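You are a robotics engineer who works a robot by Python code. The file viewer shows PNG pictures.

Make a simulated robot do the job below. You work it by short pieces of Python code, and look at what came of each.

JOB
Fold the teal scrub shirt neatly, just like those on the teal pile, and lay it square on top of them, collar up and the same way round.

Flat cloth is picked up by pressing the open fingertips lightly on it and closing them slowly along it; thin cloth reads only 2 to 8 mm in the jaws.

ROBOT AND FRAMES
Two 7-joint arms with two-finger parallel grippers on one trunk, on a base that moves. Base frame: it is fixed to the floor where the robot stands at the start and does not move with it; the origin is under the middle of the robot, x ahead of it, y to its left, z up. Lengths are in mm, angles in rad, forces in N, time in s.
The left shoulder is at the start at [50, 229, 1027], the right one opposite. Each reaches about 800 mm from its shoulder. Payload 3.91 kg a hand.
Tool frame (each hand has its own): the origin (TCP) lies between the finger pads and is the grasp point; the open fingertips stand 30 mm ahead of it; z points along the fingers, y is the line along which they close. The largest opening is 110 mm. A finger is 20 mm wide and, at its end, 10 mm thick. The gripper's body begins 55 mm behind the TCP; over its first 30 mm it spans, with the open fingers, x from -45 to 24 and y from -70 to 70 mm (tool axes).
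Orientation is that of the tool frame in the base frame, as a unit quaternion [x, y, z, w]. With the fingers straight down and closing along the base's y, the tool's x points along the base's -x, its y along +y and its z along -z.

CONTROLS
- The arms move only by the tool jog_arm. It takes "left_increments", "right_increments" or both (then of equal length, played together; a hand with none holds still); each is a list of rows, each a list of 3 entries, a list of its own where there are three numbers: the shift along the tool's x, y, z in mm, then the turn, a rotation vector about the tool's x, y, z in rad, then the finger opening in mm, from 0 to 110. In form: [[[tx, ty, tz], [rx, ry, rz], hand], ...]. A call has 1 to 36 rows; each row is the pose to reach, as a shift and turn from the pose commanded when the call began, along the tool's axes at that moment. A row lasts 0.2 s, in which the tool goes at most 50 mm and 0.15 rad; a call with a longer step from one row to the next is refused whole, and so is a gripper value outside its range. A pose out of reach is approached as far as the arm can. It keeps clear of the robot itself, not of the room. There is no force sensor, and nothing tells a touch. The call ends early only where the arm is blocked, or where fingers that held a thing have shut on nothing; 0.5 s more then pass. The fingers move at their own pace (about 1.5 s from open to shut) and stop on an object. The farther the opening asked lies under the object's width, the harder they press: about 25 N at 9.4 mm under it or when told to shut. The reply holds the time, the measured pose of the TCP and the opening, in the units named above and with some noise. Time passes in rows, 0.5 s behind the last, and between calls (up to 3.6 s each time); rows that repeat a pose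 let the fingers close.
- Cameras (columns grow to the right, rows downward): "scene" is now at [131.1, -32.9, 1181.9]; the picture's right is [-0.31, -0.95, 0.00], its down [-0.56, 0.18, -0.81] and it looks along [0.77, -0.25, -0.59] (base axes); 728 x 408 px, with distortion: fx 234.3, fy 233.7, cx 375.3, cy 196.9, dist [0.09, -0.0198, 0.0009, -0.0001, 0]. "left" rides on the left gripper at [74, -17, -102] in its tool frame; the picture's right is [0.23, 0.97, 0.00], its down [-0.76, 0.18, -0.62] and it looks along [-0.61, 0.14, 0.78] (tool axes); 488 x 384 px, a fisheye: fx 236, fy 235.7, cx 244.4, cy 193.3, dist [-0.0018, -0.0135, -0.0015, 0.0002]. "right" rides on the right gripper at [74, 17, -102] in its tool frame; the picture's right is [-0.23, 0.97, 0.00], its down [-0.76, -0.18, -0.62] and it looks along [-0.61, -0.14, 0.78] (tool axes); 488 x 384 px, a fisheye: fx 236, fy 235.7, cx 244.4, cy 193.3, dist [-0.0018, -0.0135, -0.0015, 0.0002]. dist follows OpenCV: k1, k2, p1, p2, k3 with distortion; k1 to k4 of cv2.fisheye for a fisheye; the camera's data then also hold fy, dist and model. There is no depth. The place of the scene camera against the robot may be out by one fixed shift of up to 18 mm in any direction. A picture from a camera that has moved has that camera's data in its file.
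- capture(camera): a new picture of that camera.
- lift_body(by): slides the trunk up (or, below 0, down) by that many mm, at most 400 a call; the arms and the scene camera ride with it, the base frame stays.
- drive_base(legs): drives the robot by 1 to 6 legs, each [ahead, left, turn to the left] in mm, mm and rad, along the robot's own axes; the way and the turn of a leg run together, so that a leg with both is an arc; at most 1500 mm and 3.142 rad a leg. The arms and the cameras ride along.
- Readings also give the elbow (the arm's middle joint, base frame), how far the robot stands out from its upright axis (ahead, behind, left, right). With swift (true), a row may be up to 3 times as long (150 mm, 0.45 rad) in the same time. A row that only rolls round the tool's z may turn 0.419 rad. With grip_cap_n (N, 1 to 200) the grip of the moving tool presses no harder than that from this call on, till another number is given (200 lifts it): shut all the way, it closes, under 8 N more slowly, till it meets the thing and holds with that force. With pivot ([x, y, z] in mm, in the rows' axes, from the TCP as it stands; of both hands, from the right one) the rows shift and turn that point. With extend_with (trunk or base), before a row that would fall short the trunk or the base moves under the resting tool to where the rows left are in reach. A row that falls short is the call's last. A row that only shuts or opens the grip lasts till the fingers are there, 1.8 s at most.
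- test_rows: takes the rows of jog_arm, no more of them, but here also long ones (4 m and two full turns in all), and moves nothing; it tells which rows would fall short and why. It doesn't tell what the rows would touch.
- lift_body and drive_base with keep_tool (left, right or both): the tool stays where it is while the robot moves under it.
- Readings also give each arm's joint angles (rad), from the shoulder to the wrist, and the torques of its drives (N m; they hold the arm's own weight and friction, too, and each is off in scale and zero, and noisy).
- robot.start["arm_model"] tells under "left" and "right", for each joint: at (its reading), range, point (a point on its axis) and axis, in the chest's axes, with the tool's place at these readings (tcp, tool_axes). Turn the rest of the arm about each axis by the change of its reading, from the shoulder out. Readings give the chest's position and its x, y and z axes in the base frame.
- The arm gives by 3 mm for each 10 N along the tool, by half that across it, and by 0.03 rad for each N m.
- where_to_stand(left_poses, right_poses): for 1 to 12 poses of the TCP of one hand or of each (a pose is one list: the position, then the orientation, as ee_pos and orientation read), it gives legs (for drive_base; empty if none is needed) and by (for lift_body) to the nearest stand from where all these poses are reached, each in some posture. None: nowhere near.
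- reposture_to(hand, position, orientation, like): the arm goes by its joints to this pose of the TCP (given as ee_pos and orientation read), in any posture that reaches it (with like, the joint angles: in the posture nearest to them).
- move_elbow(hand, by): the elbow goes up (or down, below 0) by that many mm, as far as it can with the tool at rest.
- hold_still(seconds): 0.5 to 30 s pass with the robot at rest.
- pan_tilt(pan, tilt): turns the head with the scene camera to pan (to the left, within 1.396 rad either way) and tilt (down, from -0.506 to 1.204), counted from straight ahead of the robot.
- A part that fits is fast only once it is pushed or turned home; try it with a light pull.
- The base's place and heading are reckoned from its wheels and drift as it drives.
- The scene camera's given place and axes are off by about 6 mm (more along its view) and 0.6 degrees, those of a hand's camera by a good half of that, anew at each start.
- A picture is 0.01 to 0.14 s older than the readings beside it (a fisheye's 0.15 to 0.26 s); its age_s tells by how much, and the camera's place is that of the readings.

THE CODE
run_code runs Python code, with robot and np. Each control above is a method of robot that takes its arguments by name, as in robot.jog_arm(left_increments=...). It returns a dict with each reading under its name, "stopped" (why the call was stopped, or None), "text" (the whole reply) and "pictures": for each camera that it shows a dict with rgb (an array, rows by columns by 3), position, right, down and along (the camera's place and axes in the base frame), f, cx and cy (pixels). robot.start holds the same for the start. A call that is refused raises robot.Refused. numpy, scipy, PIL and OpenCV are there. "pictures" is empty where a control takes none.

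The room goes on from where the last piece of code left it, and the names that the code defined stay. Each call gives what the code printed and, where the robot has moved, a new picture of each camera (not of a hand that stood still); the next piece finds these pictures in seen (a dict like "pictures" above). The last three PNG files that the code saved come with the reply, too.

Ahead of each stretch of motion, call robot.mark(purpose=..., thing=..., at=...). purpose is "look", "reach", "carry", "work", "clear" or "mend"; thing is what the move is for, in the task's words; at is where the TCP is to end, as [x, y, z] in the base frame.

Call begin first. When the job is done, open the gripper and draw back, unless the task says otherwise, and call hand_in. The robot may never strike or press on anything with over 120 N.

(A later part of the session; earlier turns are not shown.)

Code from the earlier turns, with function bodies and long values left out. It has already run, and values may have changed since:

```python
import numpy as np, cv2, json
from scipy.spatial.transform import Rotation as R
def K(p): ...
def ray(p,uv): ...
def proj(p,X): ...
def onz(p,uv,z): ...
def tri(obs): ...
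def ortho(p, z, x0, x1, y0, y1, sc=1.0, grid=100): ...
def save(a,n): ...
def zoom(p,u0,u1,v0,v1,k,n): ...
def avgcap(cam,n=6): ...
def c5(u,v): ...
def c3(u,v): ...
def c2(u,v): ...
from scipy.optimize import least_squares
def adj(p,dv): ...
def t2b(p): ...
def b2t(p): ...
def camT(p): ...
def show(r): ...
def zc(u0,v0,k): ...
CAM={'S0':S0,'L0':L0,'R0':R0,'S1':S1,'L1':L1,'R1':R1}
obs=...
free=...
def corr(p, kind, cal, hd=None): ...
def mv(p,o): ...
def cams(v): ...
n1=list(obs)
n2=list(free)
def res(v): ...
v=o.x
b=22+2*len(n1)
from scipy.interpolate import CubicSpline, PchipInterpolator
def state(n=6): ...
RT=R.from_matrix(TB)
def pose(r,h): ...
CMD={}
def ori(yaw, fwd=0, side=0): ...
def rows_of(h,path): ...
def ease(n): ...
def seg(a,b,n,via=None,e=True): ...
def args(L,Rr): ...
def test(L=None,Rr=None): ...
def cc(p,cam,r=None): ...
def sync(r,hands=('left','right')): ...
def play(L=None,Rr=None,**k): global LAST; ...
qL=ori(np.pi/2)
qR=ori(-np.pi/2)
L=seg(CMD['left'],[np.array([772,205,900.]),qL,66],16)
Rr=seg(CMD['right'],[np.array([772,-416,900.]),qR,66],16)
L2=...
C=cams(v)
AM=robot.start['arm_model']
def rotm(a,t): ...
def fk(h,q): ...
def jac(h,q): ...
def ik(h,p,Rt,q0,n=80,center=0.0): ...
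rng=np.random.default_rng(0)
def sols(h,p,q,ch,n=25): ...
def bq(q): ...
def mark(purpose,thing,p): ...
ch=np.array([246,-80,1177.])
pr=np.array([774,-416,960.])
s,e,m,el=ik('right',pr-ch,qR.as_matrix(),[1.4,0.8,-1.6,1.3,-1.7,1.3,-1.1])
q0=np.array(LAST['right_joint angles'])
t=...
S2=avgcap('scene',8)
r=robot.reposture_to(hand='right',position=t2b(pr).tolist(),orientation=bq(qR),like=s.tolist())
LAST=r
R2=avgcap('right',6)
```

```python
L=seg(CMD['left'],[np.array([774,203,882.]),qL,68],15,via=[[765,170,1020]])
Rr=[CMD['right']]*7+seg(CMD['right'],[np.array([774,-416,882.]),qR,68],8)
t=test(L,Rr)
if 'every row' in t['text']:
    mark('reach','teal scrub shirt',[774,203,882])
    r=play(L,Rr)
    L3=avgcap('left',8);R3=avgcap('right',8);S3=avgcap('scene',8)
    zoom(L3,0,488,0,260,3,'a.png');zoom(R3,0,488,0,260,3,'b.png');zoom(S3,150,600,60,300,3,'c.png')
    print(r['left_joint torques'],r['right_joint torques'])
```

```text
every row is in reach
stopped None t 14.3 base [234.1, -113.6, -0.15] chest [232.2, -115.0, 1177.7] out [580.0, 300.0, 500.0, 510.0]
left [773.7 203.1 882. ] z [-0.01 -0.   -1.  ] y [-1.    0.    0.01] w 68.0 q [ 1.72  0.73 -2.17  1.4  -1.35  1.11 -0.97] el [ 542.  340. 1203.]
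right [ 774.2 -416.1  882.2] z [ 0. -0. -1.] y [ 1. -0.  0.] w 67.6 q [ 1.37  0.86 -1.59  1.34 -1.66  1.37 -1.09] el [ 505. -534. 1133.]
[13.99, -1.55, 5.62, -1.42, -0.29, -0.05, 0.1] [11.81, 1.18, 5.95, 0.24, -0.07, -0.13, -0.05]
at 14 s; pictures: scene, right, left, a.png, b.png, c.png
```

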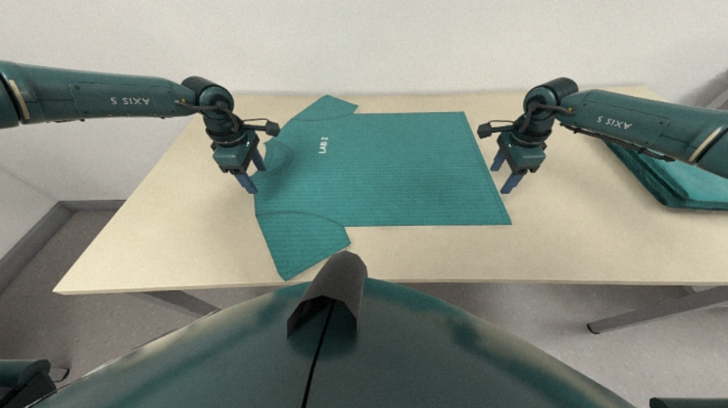

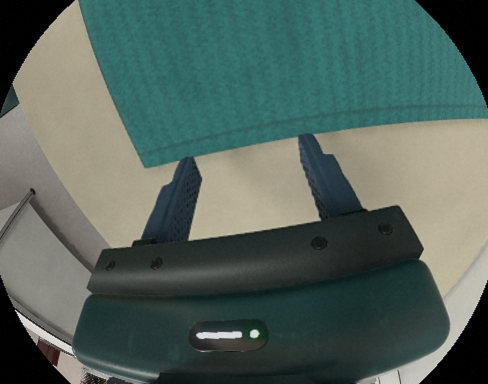

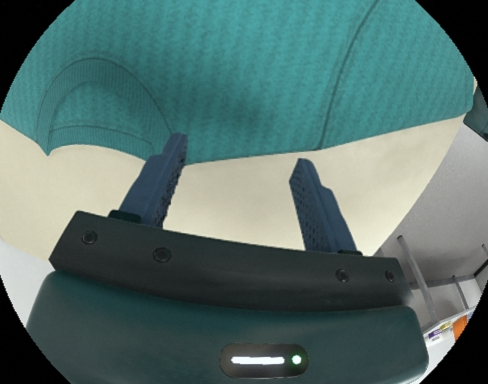

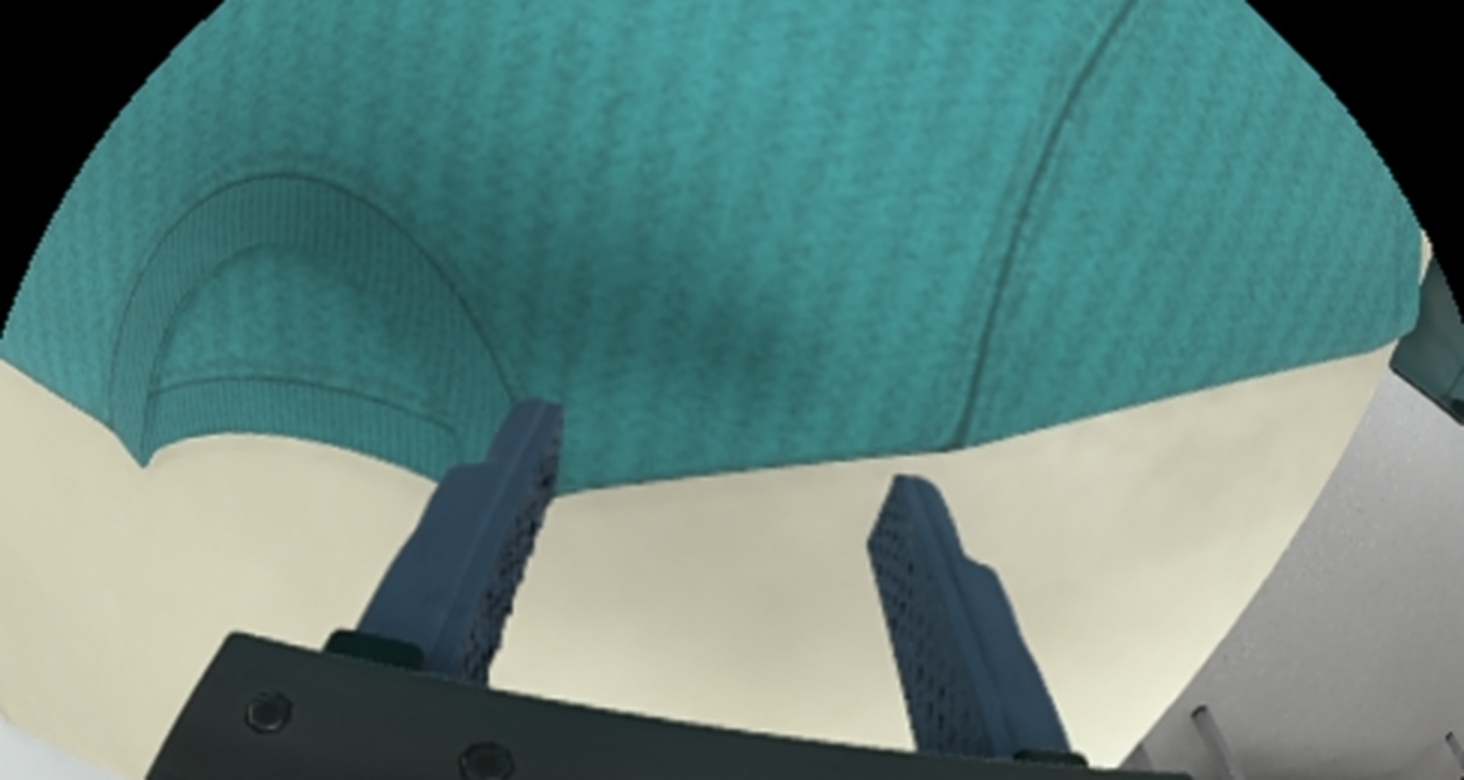

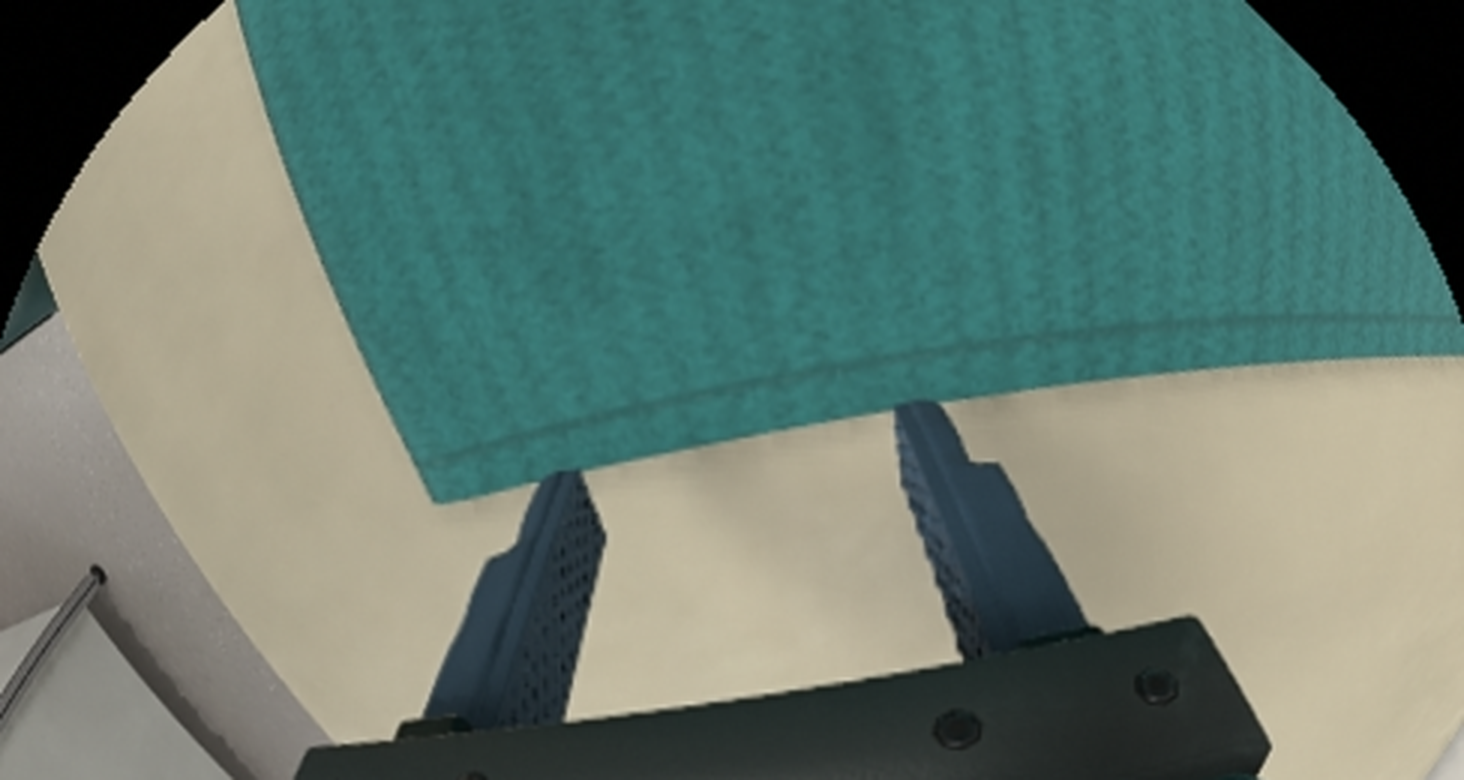

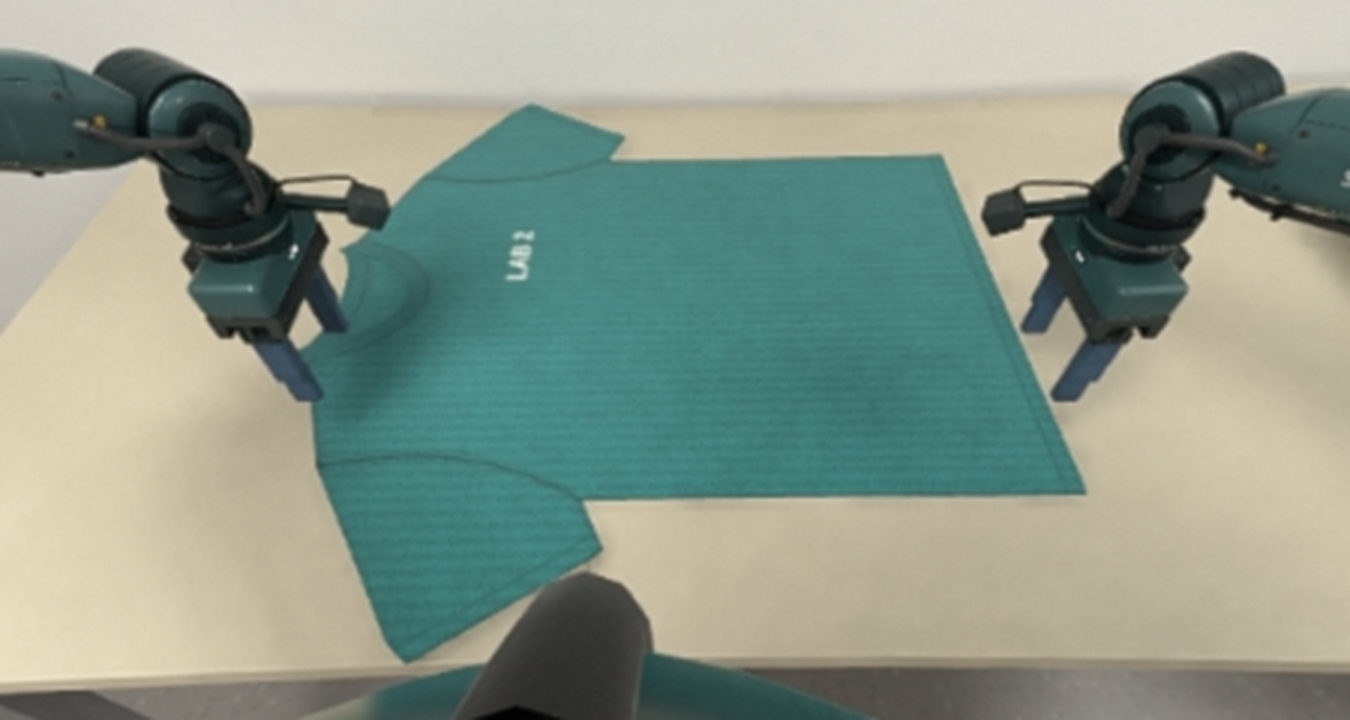

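```python
s3=zc(150,60,3)
CAM.update(S3=S3,L3=L3,R3=R3,R2=R2)
def corner(p,uv,w=4):
    g=cv2.cvtColor(p['rgb'],cv2.COLOR_RGB2GRAY);c=np.array([[uv]],np.float32)
    cv2.cornerSubPix(g,c,(w,w),(-1,-1),(3,50,1e-3));return c[0,0].astype(float)
print(corner(R2,[166,134]),corner(R3,c3(436,505)),c3(436,505))
obs['hemnear'].update(S3=s3(1086,493),R3=corner(R3,c3(436,505)),R2=corner(R2,[166,134]))
obs['armpit'].update(S3=s3(583,500))
obs['shoulder'].update(S3=s3(317,465),L3=c3(958,450))
obs['neckfar'].update(S3=s3(341,249),L3=c3(144,468))
obs['hemfar'].update(S3=s3(941,154))
obs['armpitfar'].update(S3=s3(610,160))
obs['L'].update(S3=s3(527,279))
free['cuffin'].update(S3=s3(603,549));free['cuffout'].update(S3=s3(407,663));free['cuffinfar'].update(S3=s3(626,136));free['cuffoutfar'].update(S3=s3(532,103))
o=least_squares(res,v,x_scale='jac',loss='soft_l1');v=o.x
print(v[:6],v[6:12],v[12:18],v[18:21],'h',v[21],o.cost,len(o.fun), 'sd h',np.sqrt(np.linalg.inv(o.jac.T@o.jac)[21,21]))
for i,k in enumerate(n1): print(k,v[22+2*i:24+2*i].round())
for i,k in enumerate(n2): print(k,v[b+3*i:b+3*i+3].round())
CAL={'scene':v[0:6].copy(),'left':v[6:12].copy(),'right':v[12:18].copy()}
C=cams(v)
def hp(a):
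    g=cv2.cvtColor(a,cv2.COLOR_RGB2GRAY).astype(np.float32);return cv2.GaussianBlur(g,(0,0),1)-cv2.GaussianBlur(g,(0,0),6)
for z in range(794,816,2):
    A=hp(ortho(C['R2'],z,680,900,-425,-320,1,0));B=hp(ortho(C['R3'],z,680,900,-425,-320,1,0))
    print(z,round(float((A*B).sum()/np.sqrt((A*A).sum()*(B*B).sum())),3),np.round(cv2.phaseCorrelate(A,B)[0],2))
print(tri([(C['R2'],obs['hemnear']['R2']),(C['R3'],obs['hemnear']['R3'])]))
# fingertips as seen by own camera
for h,c in(('left','L3'),('right','R3')):
    p,q=pose(LAST,h)
    print(h,(proj(C[c],[p+q.apply([x,y,30]) for y in(-34,34) for x in(-10,10)])+.5)*3)
save(np.hstack([ortho(C['L3'],v[21],640,1020,120,300,2.5,20),ortho(C['R3'],v[21],640,1020,-480,-300,2.5,20)]),'a.png')
```

```text
[165.497 134.117] [144.179 167.516] [144.833 167.833]
[ -5.427 -12.695   7.759  -0.017  -0.002   0.003] [-0.807  1.707  1.957  0.     0.013 -0.005] [-1.655  0.656  0.552  0.003 -0.009 -0.011] [ 1.987  3.12  -0.005] h 800.4235673618607 39.38353556154446 193 sd h 2.7202819022195732
hemnear [ 665. -431.]
armpit [662. -18.]
shoulder [700. 210.]
neck [833. 270.]
neckfar [984. 270.]
hemfar [1154. -430.]
armpitfar [1157.  -18.]
L [935.  63.]
cuffin [616. -36. 802.]
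cuffout [531.  97. 803.]
cuffinfar [1208.  -36.  800.]
cuffoutfar [1294.   95.  796.]
tablecorner [533. 546. 799.]
pileNR [  704. -1087.   845.]
pileNL [ 711. -818.  843.]
pileL [ 862. -972.  845.]
pile2 [  863. -1039.   853.]
pileFR [ 1015. -1078.   852.]
pileFL [1012. -821.  842.]
794 0.516 [ 2.39 -0.2 ]
796 0.534 [ 2.1  -0.26]
798 0.535 [ 2.02 -0.25]
800 0.511 [ 1.91 -0.17]
802 0.474 [ 1.57 -0.14]
804 0.437 [ 1.74 -0.12]
806 0.412 [1.74 0.07]
808 0.385 [1.08 0.16]
810 0.357 [0.75 0.3 ]
812 0.324 [0.78 0.56]
814 0.292 [0.82 1.27]
(array([ 664.364, -430.711,  799.678]), [array([0.6, 0.4]), array([-0.8, -0.5])])
left [[562.184 472.923]
 [573.341 389.401]
 [861.998 532.735]
 [892.71  458.042]]
right [[616.871 540.437]
 [588.197 466.587]
 [913.929 486.7  ]
 [904.987 404.876]]
at 14 s; pictures: a.png
```

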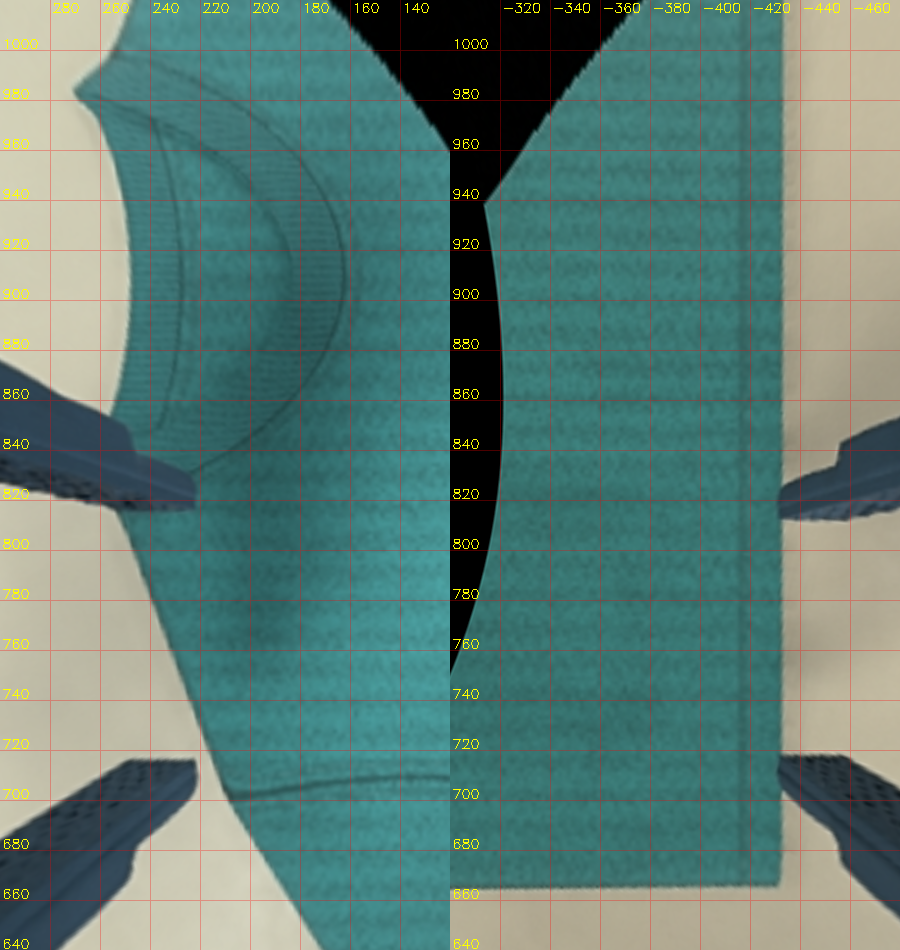

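```python
def force(h,r,r0):
    J,_,_,_=jac(h,np.array(r[h+'_joint angles']));dt=np.array(r[h+'_joint torques'])-np.array(r0[h+'_joint torques'])
    return np.linalg.lstsq(J[:3].T/1000,-dt,rcond=None)[0].round(1)
rfree=LAST
L=seg(CMD['left'],[np.array([772,205,829.]),qL,68],5);Rr=seg(CMD['right'],[np.array([772,-415,829.]),qR,68],5)
mark('reach','teal scrub shirt',[772,205,829])
r=play(L,Rr)
for h in('left','right'): print(force(h,r,rfree),r[h+'_joint torques'])
```

```text
stopped None t 15.8 base [234.0, -113.7, -0.15] chest [230.6, -114.3, 1177.8] out [580.0, 300.0, 490.0, 500.0]
left [770.6 205.7 830.2] z [-0. -0. -1.] y [-1.    0.01  0.  ] w 68.0 q [ 1.61  0.7  -2.18  1.34 -1.38  1.01 -0.99] el [ 549.  332. 1175.]
right [ 772.7 -416.1  836.4] z [ 0.   -0.01 -1.  ] y [1. 0. 0.] w 67.6 q [ 1.28  0.83 -1.6   1.28 -1.7   1.28 -1.11] el [ 508. -526. 1113.]
[ 3.  -0.5 -3.5] [14.87, -1.22, 5.18, -0.76, -0.09, 0.1, 0.07]
[ 0.3 -1.  12.6] [6.38, 0.22, 1.16, 0.53, 0.05, -0.49, -0.1]
at 16 s; pictures: scene, right, left
```

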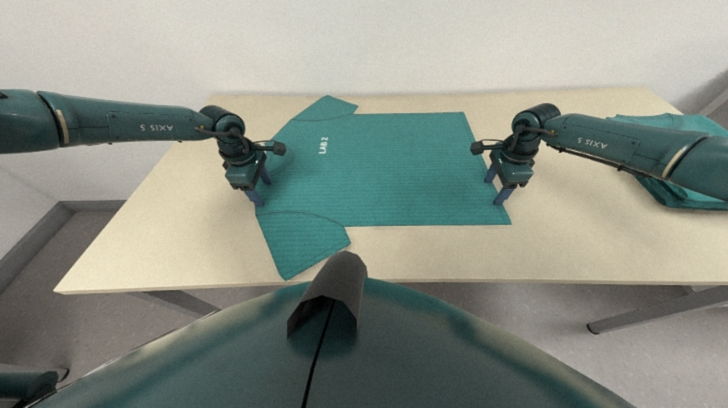

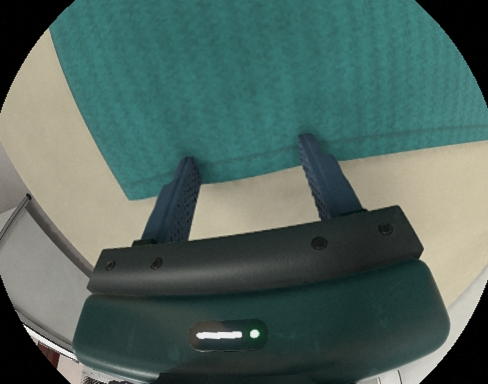

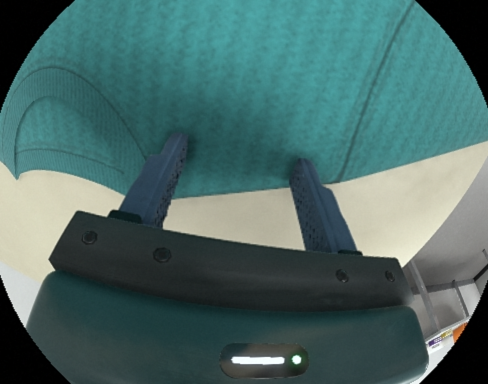

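```python
def at(h,p=None,d=None,q=None,g=None):
    c=CMD[h];P=np.array(p,float) if p is not None else c[0].copy()
    if d is not None:P=P+d
    return [P,q if q is not None else c[1],c[2] if g is None else g]
r=play([at('left',d=[0,0,-4])],[at('right',d=[0,0,2.5])])
for h in('left','right'): print(force(h,r,rfree),r[h+'_joint torques'])
```

```text
stopped None t 16.3 base [234.0, -113.6, -0.148] chest [230.2, -114.7, 1177.6] out [580.0, 300.0, 490.0, 500.0]
left [771.5 205.7 829.4] z [ 0. -0. -1.] y [-1.  0. -0.] w 68.0 q [ 1.6   0.69 -2.17  1.33 -1.38  1.01 -0.99] el [ 549.  332. 1174.]
right [ 772.5 -416.1  836.6] z [ 0.   -0.01 -1.  ] y [1. 0. 0.] w 67.6 q [ 1.28  0.83 -1.6   1.28 -1.7   1.28 -1.11] el [ 508. -526. 1113.]
[ 1.2 -0.4  4.8] [11.25, -0.91, 4.1, -0.66, -0.24, -0.32, 0.02]
[ 3.6 -0.2  5.7] [8.16, 1.45, 2.9, 0.96, 0.17, -0.02, -0.02]
at 16 s; pictures: scene
```

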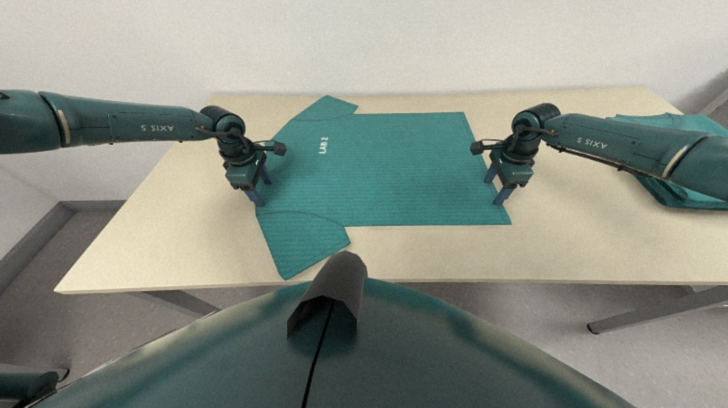

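```python
ZC={'left':829.5,'right':836.6}
gs=[62,56,50,44,38,32,26,20,14,7,0,0]
mark('work','teal scrub shirt',CMD['left'][0])
r=play([at('left',g=g) for g in gs],[at('right',g=g) for g in gs])
for h in('left','right'): print(force(h,r,rfree),r[h+'_joint torques'])
def look(n=4,box=(150,600,60,300),k=3):
    global Sx,Lx,Rx
    Lx=avgcap('left',n);Rx=avgcap('right',n);Sx=avgcap('scene',n)
    zoom(Lx,0,488,0,270,2,'a.png');zoom(Rx,0,488,0,270,2,'b.png');zoom(Sx,*box,k,'c.png')
look()
```

```text
stopped None t 25.7 base [234.1, -113.6, -0.15] chest [230.7, -114.7, 1177.5] out [580.0, 300.0, 490.0, 500.0]
left [772.3 204.3 829.2] z [ 0. -0. -1.] y [-1.  0. -0.] w 8.7 q [ 1.6   0.69 -2.17  1.33 -1.39  1.01 -0.98] el [ 549.  331. 1174.]
right [ 773.  -415.   836.8] z [ 0.01 -0.   -1.  ] y [1.   0.   0.01] w 4.8 q [ 1.28  0.83 -1.6   1.29 -1.7   1.28 -1.1 ] el [ 507. -527. 1113.]
[ 3.1 -1.6  4.5] [11.04, -0.67, 2.87, -0.68, -0.24, 0.27, 0.02]
[3.8 1.6 7.4] [7.3, 2.27, 2.14, 0.16, -0.01, 0.36, 0.03]
at 26 s; pictures: scene, right, left, a.png, b.png, c.png
```

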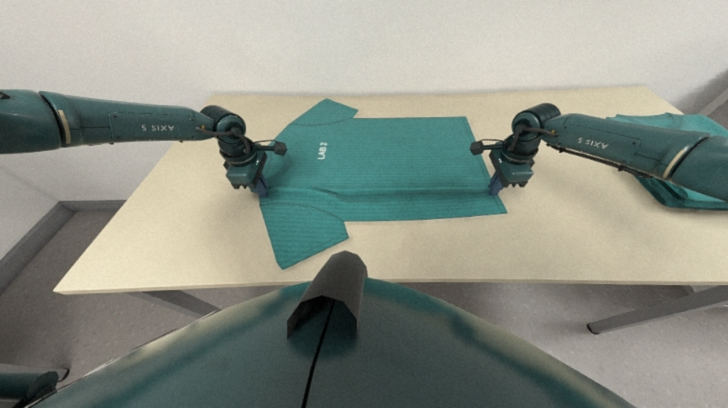

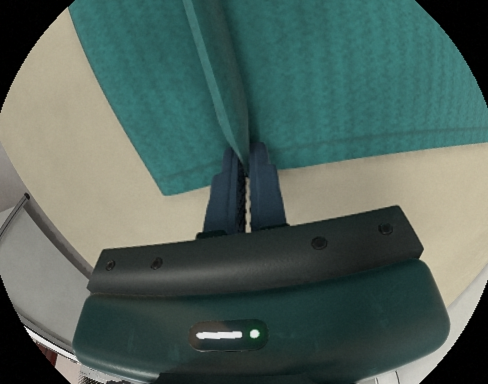

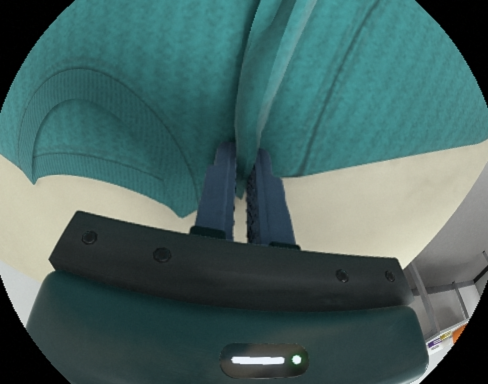

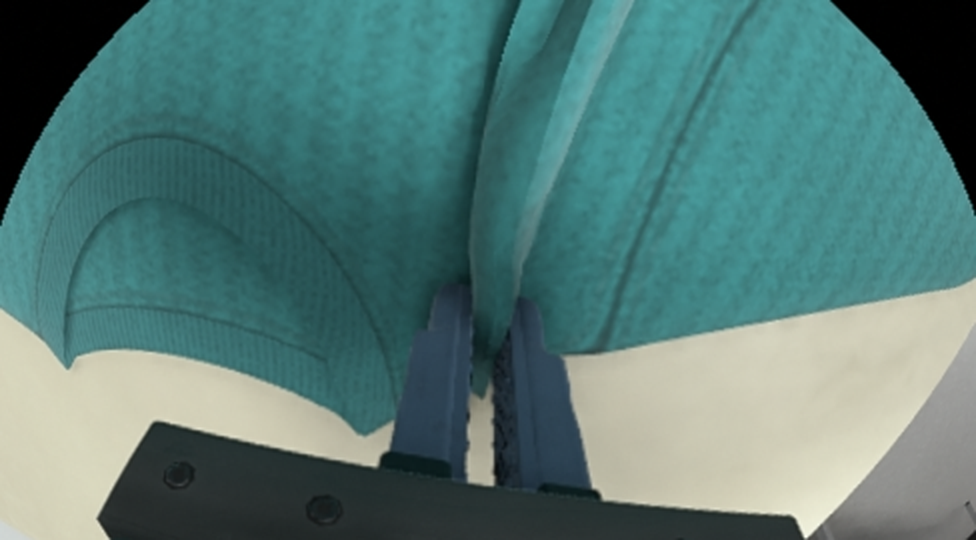

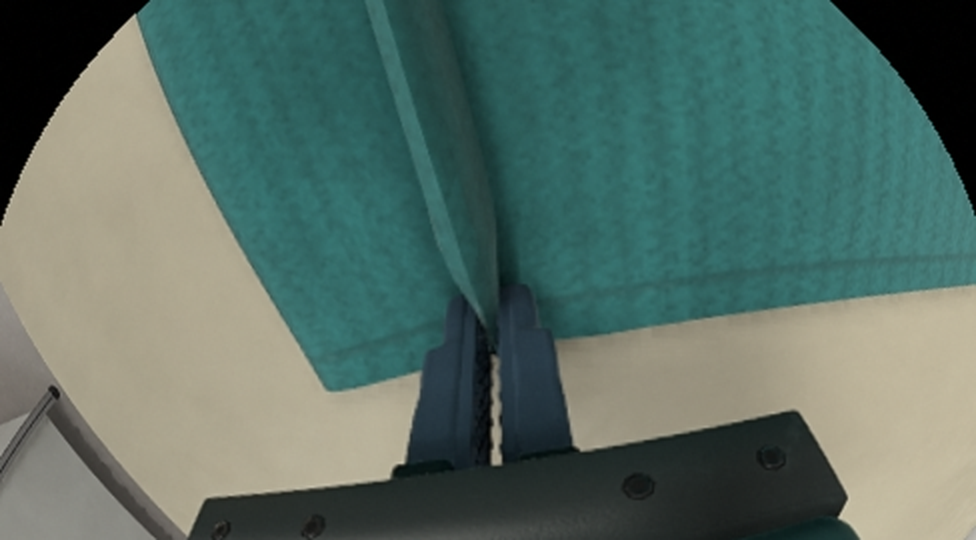

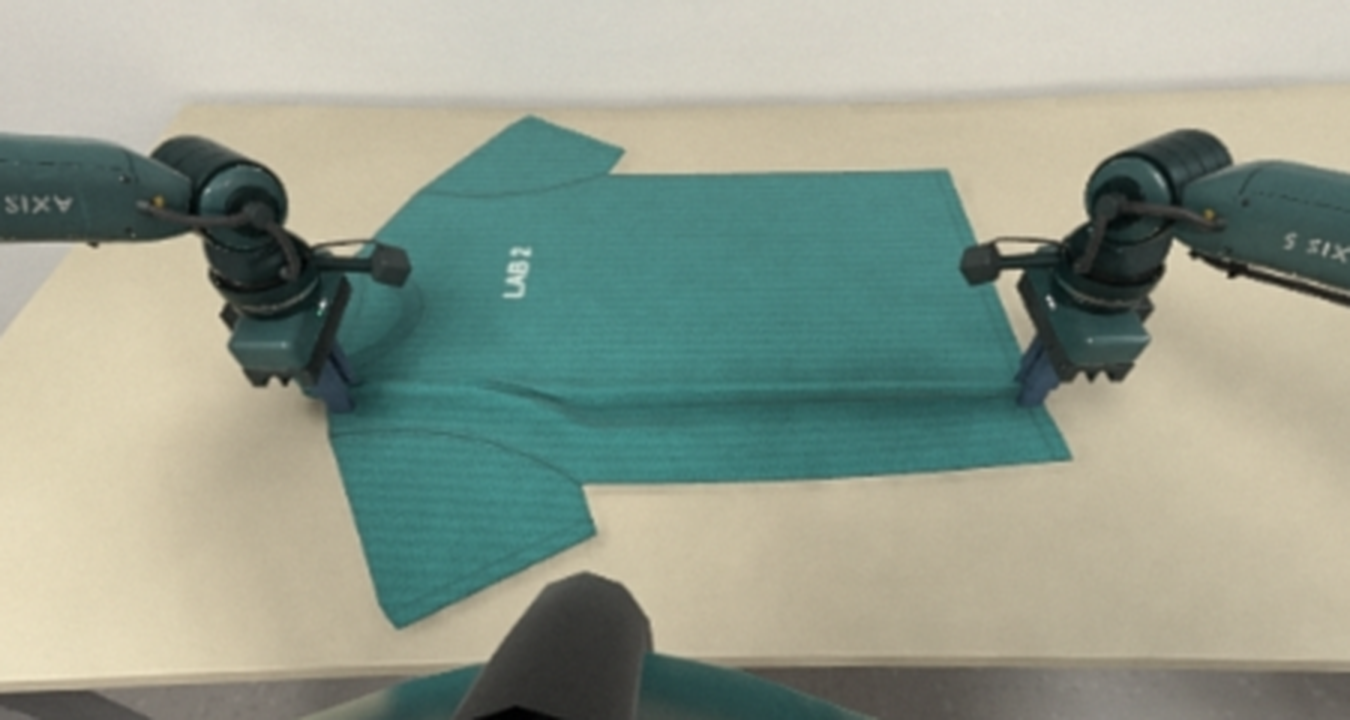

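```python
WL,WR=207.,-417.
def both(u,h,fwd=0,g=0,dl=0,dr=0):
    # u,h: fingertip place and height over the cloth
    out=[]
    for hand,w,yaw in(('left',WL+dl,np.pi/2),('right',WR-dr,-np.pi/2)):
        q=ori(yaw,fwd);tip=np.array([u,w,ZC[hand]-30+h]);out.append([tip-q.apply([0,0,30]),q,g])
    return out
a=both(840,238);m=both(785,70)
L=seg(CMD['left'],a[0],13,via=[m[0][0]]);Rr=seg(CMD['right'],a[1],13,via=[m[1][0]])
t=test(L,Rr)
if 'every row' in t['text']:
    mark('work','teal scrub shirt',a[0][0]);r=play(L,Rr);look(box=(120,660,20,300),k=3)
    for h in('left','right'): print(force(h,r,rfree),r[h+'_joint torques'])
```

```text
every row is in reach
stopped None t 28.7 base [234.0, -113.6, -0.15] chest [232.1, -115.0, 1177.3] out [650.0, 300.0, 450.0, 460.0]
left [ 840.2  206.5 1067.3] z [-0.  0. -1.] y [-1.  0.  0.] w 5.0 q [ 1.94  0.57 -2.04  1.02 -1.17  1.52 -1.2 ] el [ 555.  298. 1266.]
right [ 840.2 -416.4 1074.5] z [-0.   -0.01 -1.  ] y [ 1.  0. -0.] w 4.8 q [ 1.69  0.64 -1.48  0.93 -1.6   1.76 -1.28] el [ 552. -480. 1210.]
[-0.3 -0.5 -4.1] [16.67, -2.0, 5.5, -2.12, -0.38, -0.02, 0.06]
[-0.4 -0.6 -3.3] [14.62, 0.04, 4.6, 0.27, -0.27, 0.0, 0.03]
at 29 s; pictures: scene, right, left, a.png, b.png, c.png
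```

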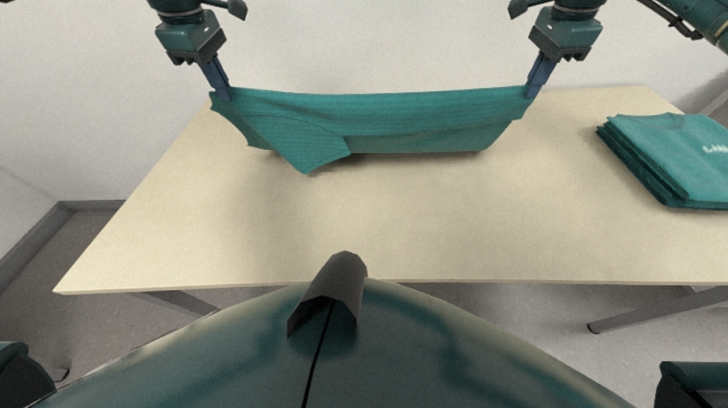

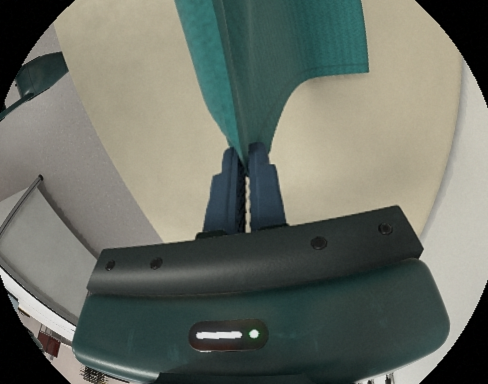

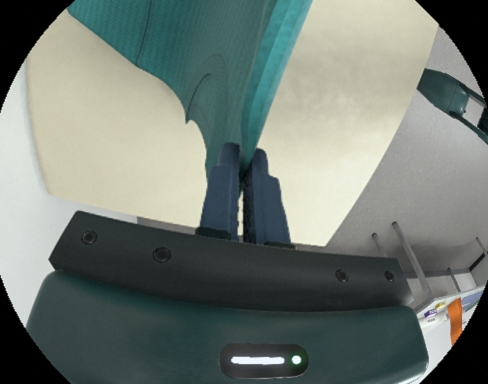

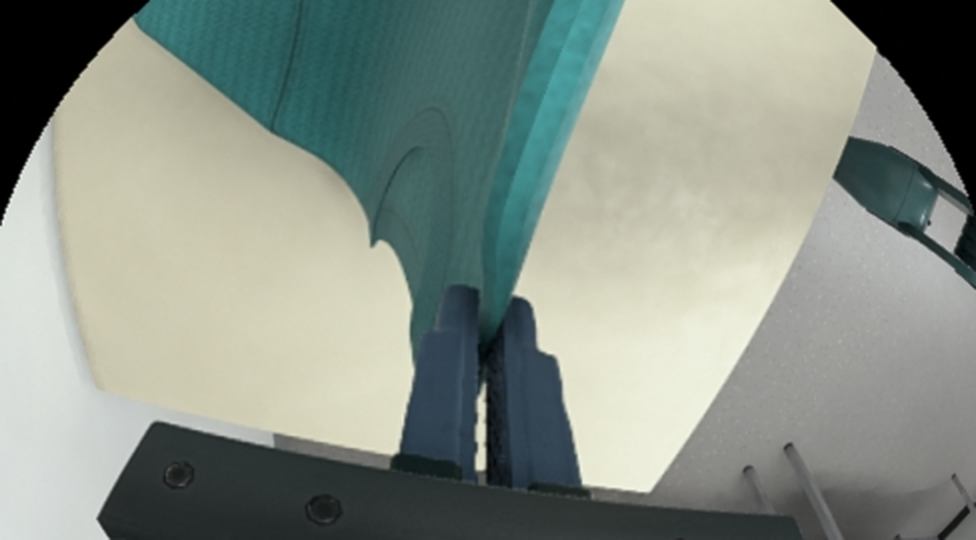

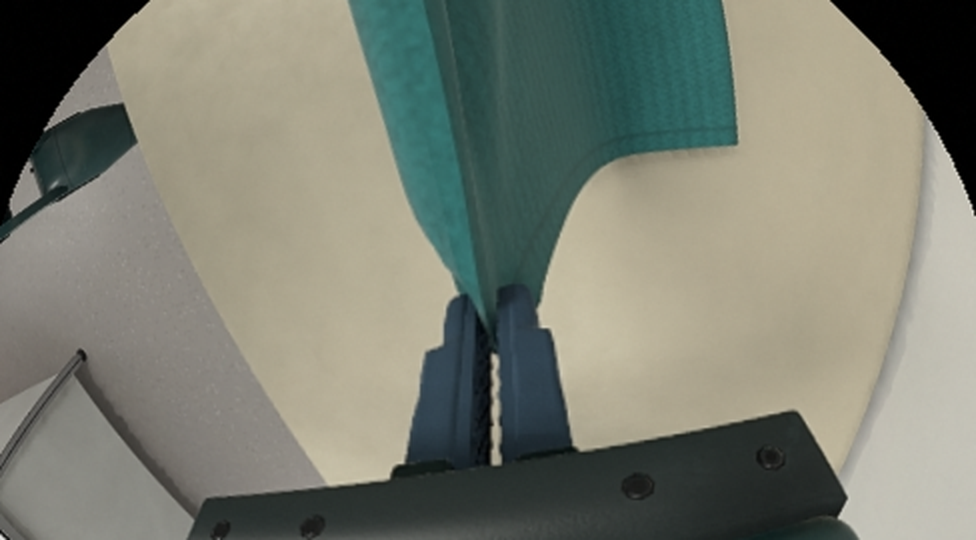

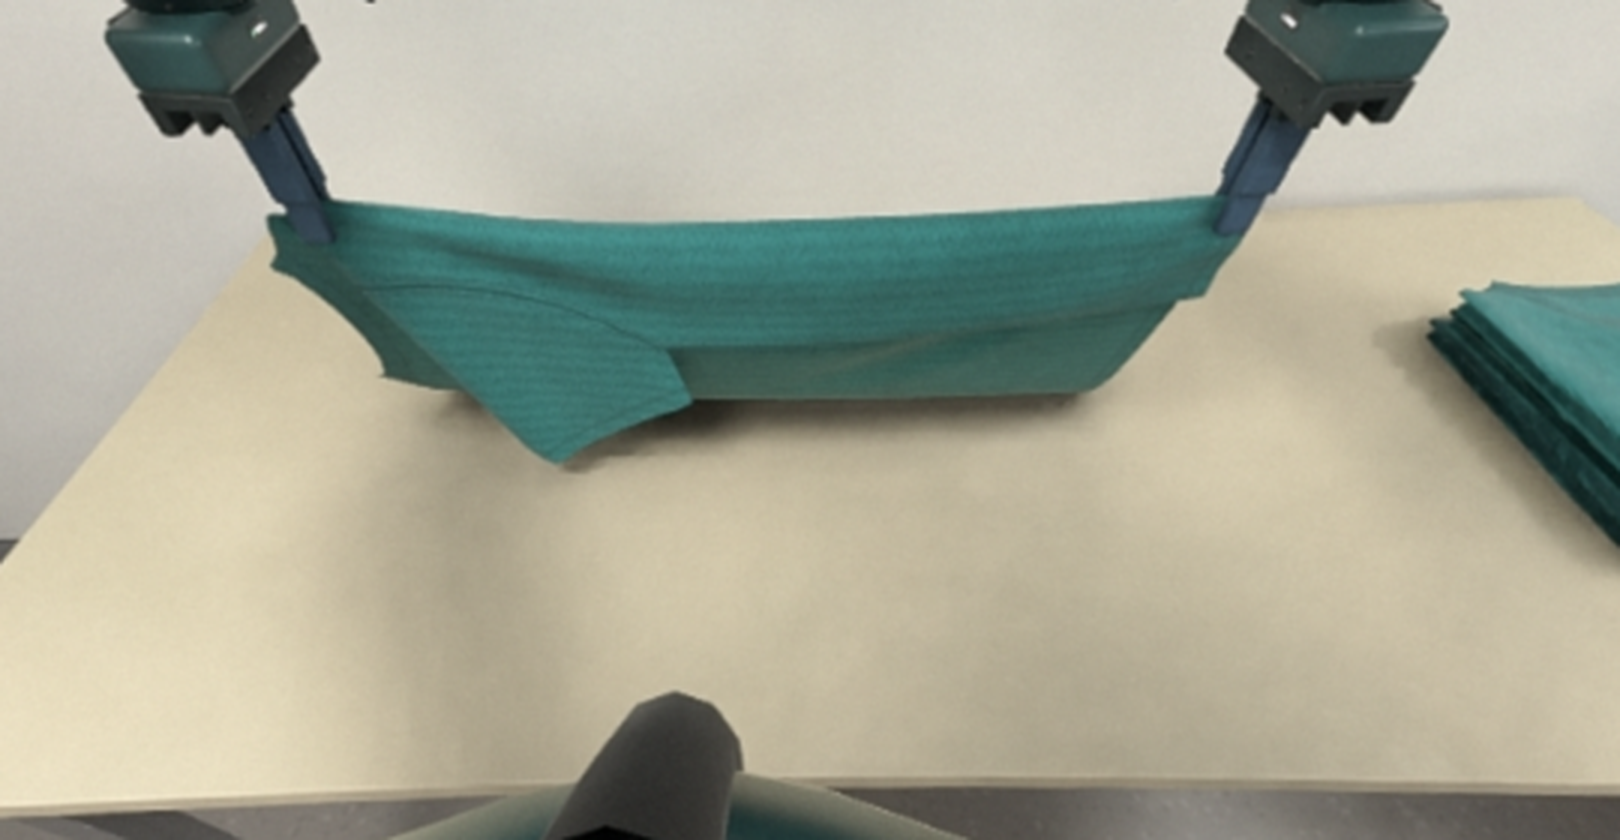

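```python
Sc=cc(Sx,'scene');Lc=cc(Lx,'left');Rc=cc(Rx,'right')
f=zc(120,20,3)
def onw(p,uv,w):
    d=ray(p,uv);return p['position']+d*((w-p['position'][1])/d[:,1])[:,None]
def onu(p,uv,u):
    d=ray(p,uv);return p['position']+d*((u-p['position'][0])/d[:,0])[:,None]
print('tip',onw(Sc,f(557,463),97),onz(Sc,f(557,463),800),'shadow',onz(Sc,f(572,468),799))
for u in(790,810,830): print(u,onu(Sc,[f(557,463),f(693,402),f(668,349),f(1205,297),f(700,221),f(1228,235),f(318,241)],u).round().tolist())
print('hemfar',onz(Rc,[737/2-.5,145/2-.5],800),'shoulder far',onz(Lc,[[273/2-.5,133/2-.5],[137/2-.5,25/2-.5]],800))
print('body bottom',onz(Sc,[f(800,399),f(1080,394)],810))
Sa=avgcap('scene',10);zoom(Sa,200,400,70,190,7,'a.png')
```

```text
tip [[810.096  97.    834.322]] [[842.35  110.698 800.   ]] shadow [[836.466  95.42  799.   ]]
790 [[790.0, 88.0, 856.0], [790.0, -37.0, 926.0], [790.0, -23.0, 978.0], [790.0, -397.0, 1014.0], [790.0, -55.0, 1076.0], [790.0, -389.0, 1058.0], [790.0, 186.0, 1060.0]]
810 [[810.0, 97.0, 834.0], [810.0, -34.0, 908.0], [810.0, -20.0, 963.0], [810.0, -411.0, 1000.0], [810.0, -53.0, 1065.0], [810.0, -403.0, 1046.0], [810.0, 199.0, 1048.0]]
830 [[830.0, 105.0, 813.0], [830.0, -32.0, 890.0], [830.0, -16.0, 947.0], [830.0, -425.0, 986.0], [830.0, -51.0, 1054.0], [830.0, -416.0, 1035.0], [830.0, 212.0, 1036.0]]
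hemfar [[1041.122 -426.453  800.   ]] shoulder far [[1012.645  209.011  800.   ]
 [1170.489  105.087  800.   ]]
body bottom [[ 922.279 -131.967  810.   ]
 [ 923.026 -421.683  810.   ]]
at 29 s; pictures: a.png
```

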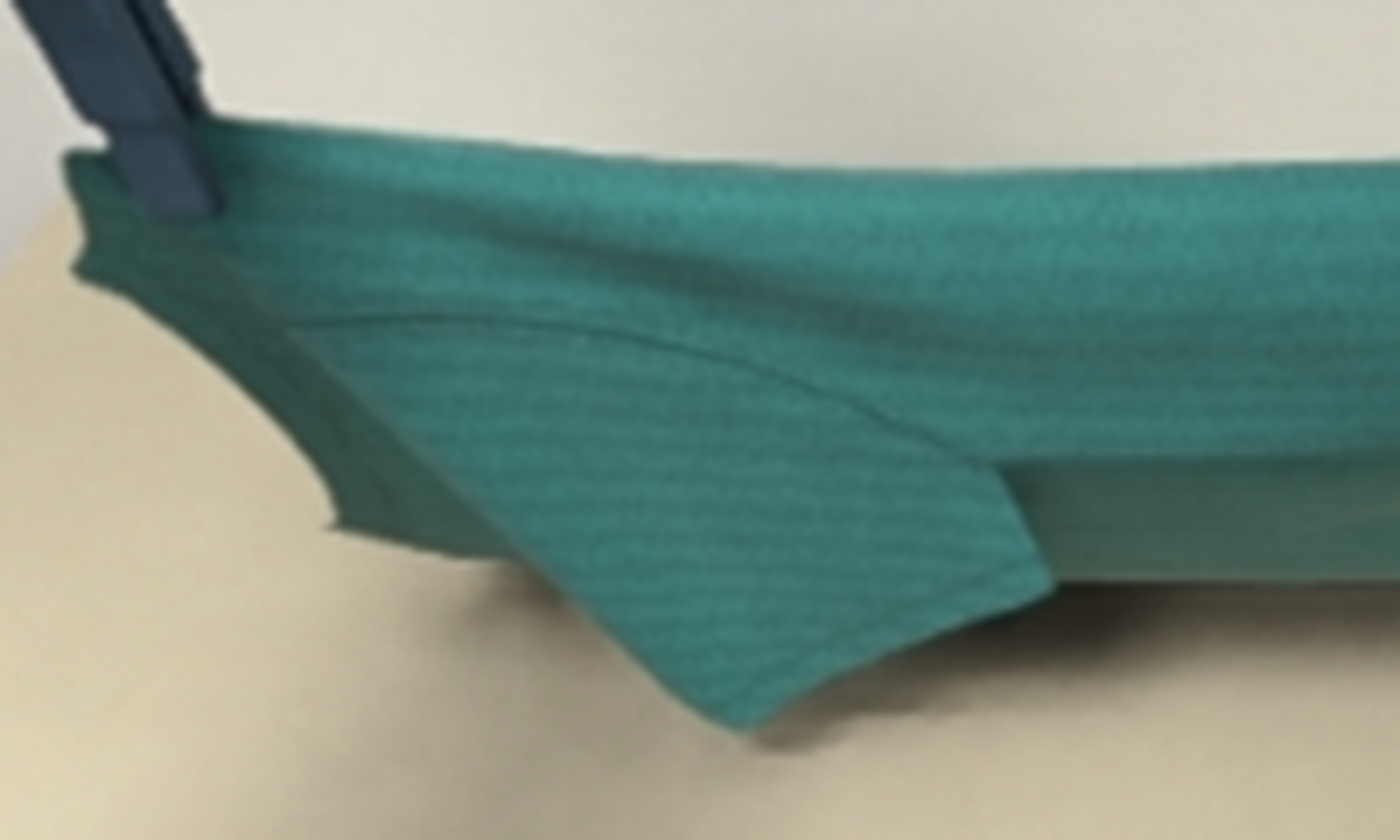

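```python
def path2(keys,n,g=0):
    # keys: (u,h,fwd) of the fingertips
    Kk=np.array(keys,float);d=np.r_[0,np.cumsum(np.linalg.norm(np.diff(Kk[:,:2],axis=0),axis=1))];d/=d[-1]
    f=PchipInterpolator(d,Kk);P=[both(*f(t),g=g) for t in ease(n)]
    return [p[0] for p in P],[p[1] for p in P]
for fw in(0.6,0.5,0.4,0.3):
    L,Rr=path2([(840,238,0),(790,205,0.03),(715,135,fw*.4),(630,35,fw*.9),(594,10,fw)],18)
    t=test(L,Rr)
    if 'every row' in t['text']: break
print(fw)
ch=b2t(LAST['chest position'])
for h,P in(('left',L),('right',Rr)):
    q=np.array(LAST[h+'_joint angles'])
    for p in P:
        q,e,mg,el=ik(h,p[0]-ch,p[1].as_matrix(),q)
    print(h,q.round(2),e,mg,el+ch)
```

```text
left hand would fall short: row 17 (row 17: joint 5 at its end (1 is at the shoulder); short by 5.0 mm and 0.0 rad; another posture of the arm reaches the last pose; with extend_with the robot looks for a place from which the rows are in reach)
right hand would fall short: row 18 (row 18: joint 5 at its end (1 is at the shoulder); short by 3.0 mm and 0.0 rad; another posture of the arm reaches the last pose; with extend_with the robot looks for a place from which the rows are in reach)
every row is in reach
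0.5
left [ 1.62  1.28 -2.43  2.37 -2.8   0.96  0.03] 2.9257568309591425e-05 0.059468178256167015 [ 398.92   441.845 1167.515]
right [ 1.06  1.53 -1.78  2.33 -2.67  0.85 -0.32] 4.872380114158574e-05 0.18037821665608966 [ 321.685 -618.279 1158.15 ]
at 29 s; pictures: scene
```

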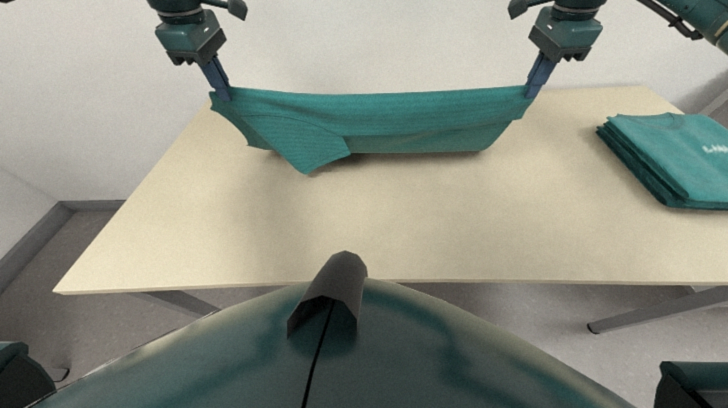

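```python
fw=0.4
L,Rr=path2([(840,238,0),(790,205,0.03),(715,135,fw*.4),(630,35,fw*.9),(594,10,fw)],18)
mark('work','teal scrub shirt',L[-1][0])
r=play(L[:9],Rr[:9]);look(box=(120,660,60,340),k=3)
```

```text
stopped None t 31.6 base [234.0, -113.7, -0.15] chest [232.1, -115.1, 1176.9] out [510.0, 300.0, 560.0, 570.0]
left [705.5 206.7 959.3] z [ 0.17 -0.   -0.99] y [-0.99  0.   -0.17] w 5.0 q [ 1.96  1.03 -2.15  1.92 -1.6   1.16 -0.7 ] el [ 464.  405. 1232.]
right [ 706.2 -417.5  966.7] z [ 0.17 -0.   -0.99] y [0.99 0.   0.17] w 4.8 q [ 1.49  1.18 -1.54  1.86 -1.72  1.41 -0.89] el [ 429. -589. 1166.]
at 32 s; pictures: scene, right, left, a.png, b.png, c.png
```

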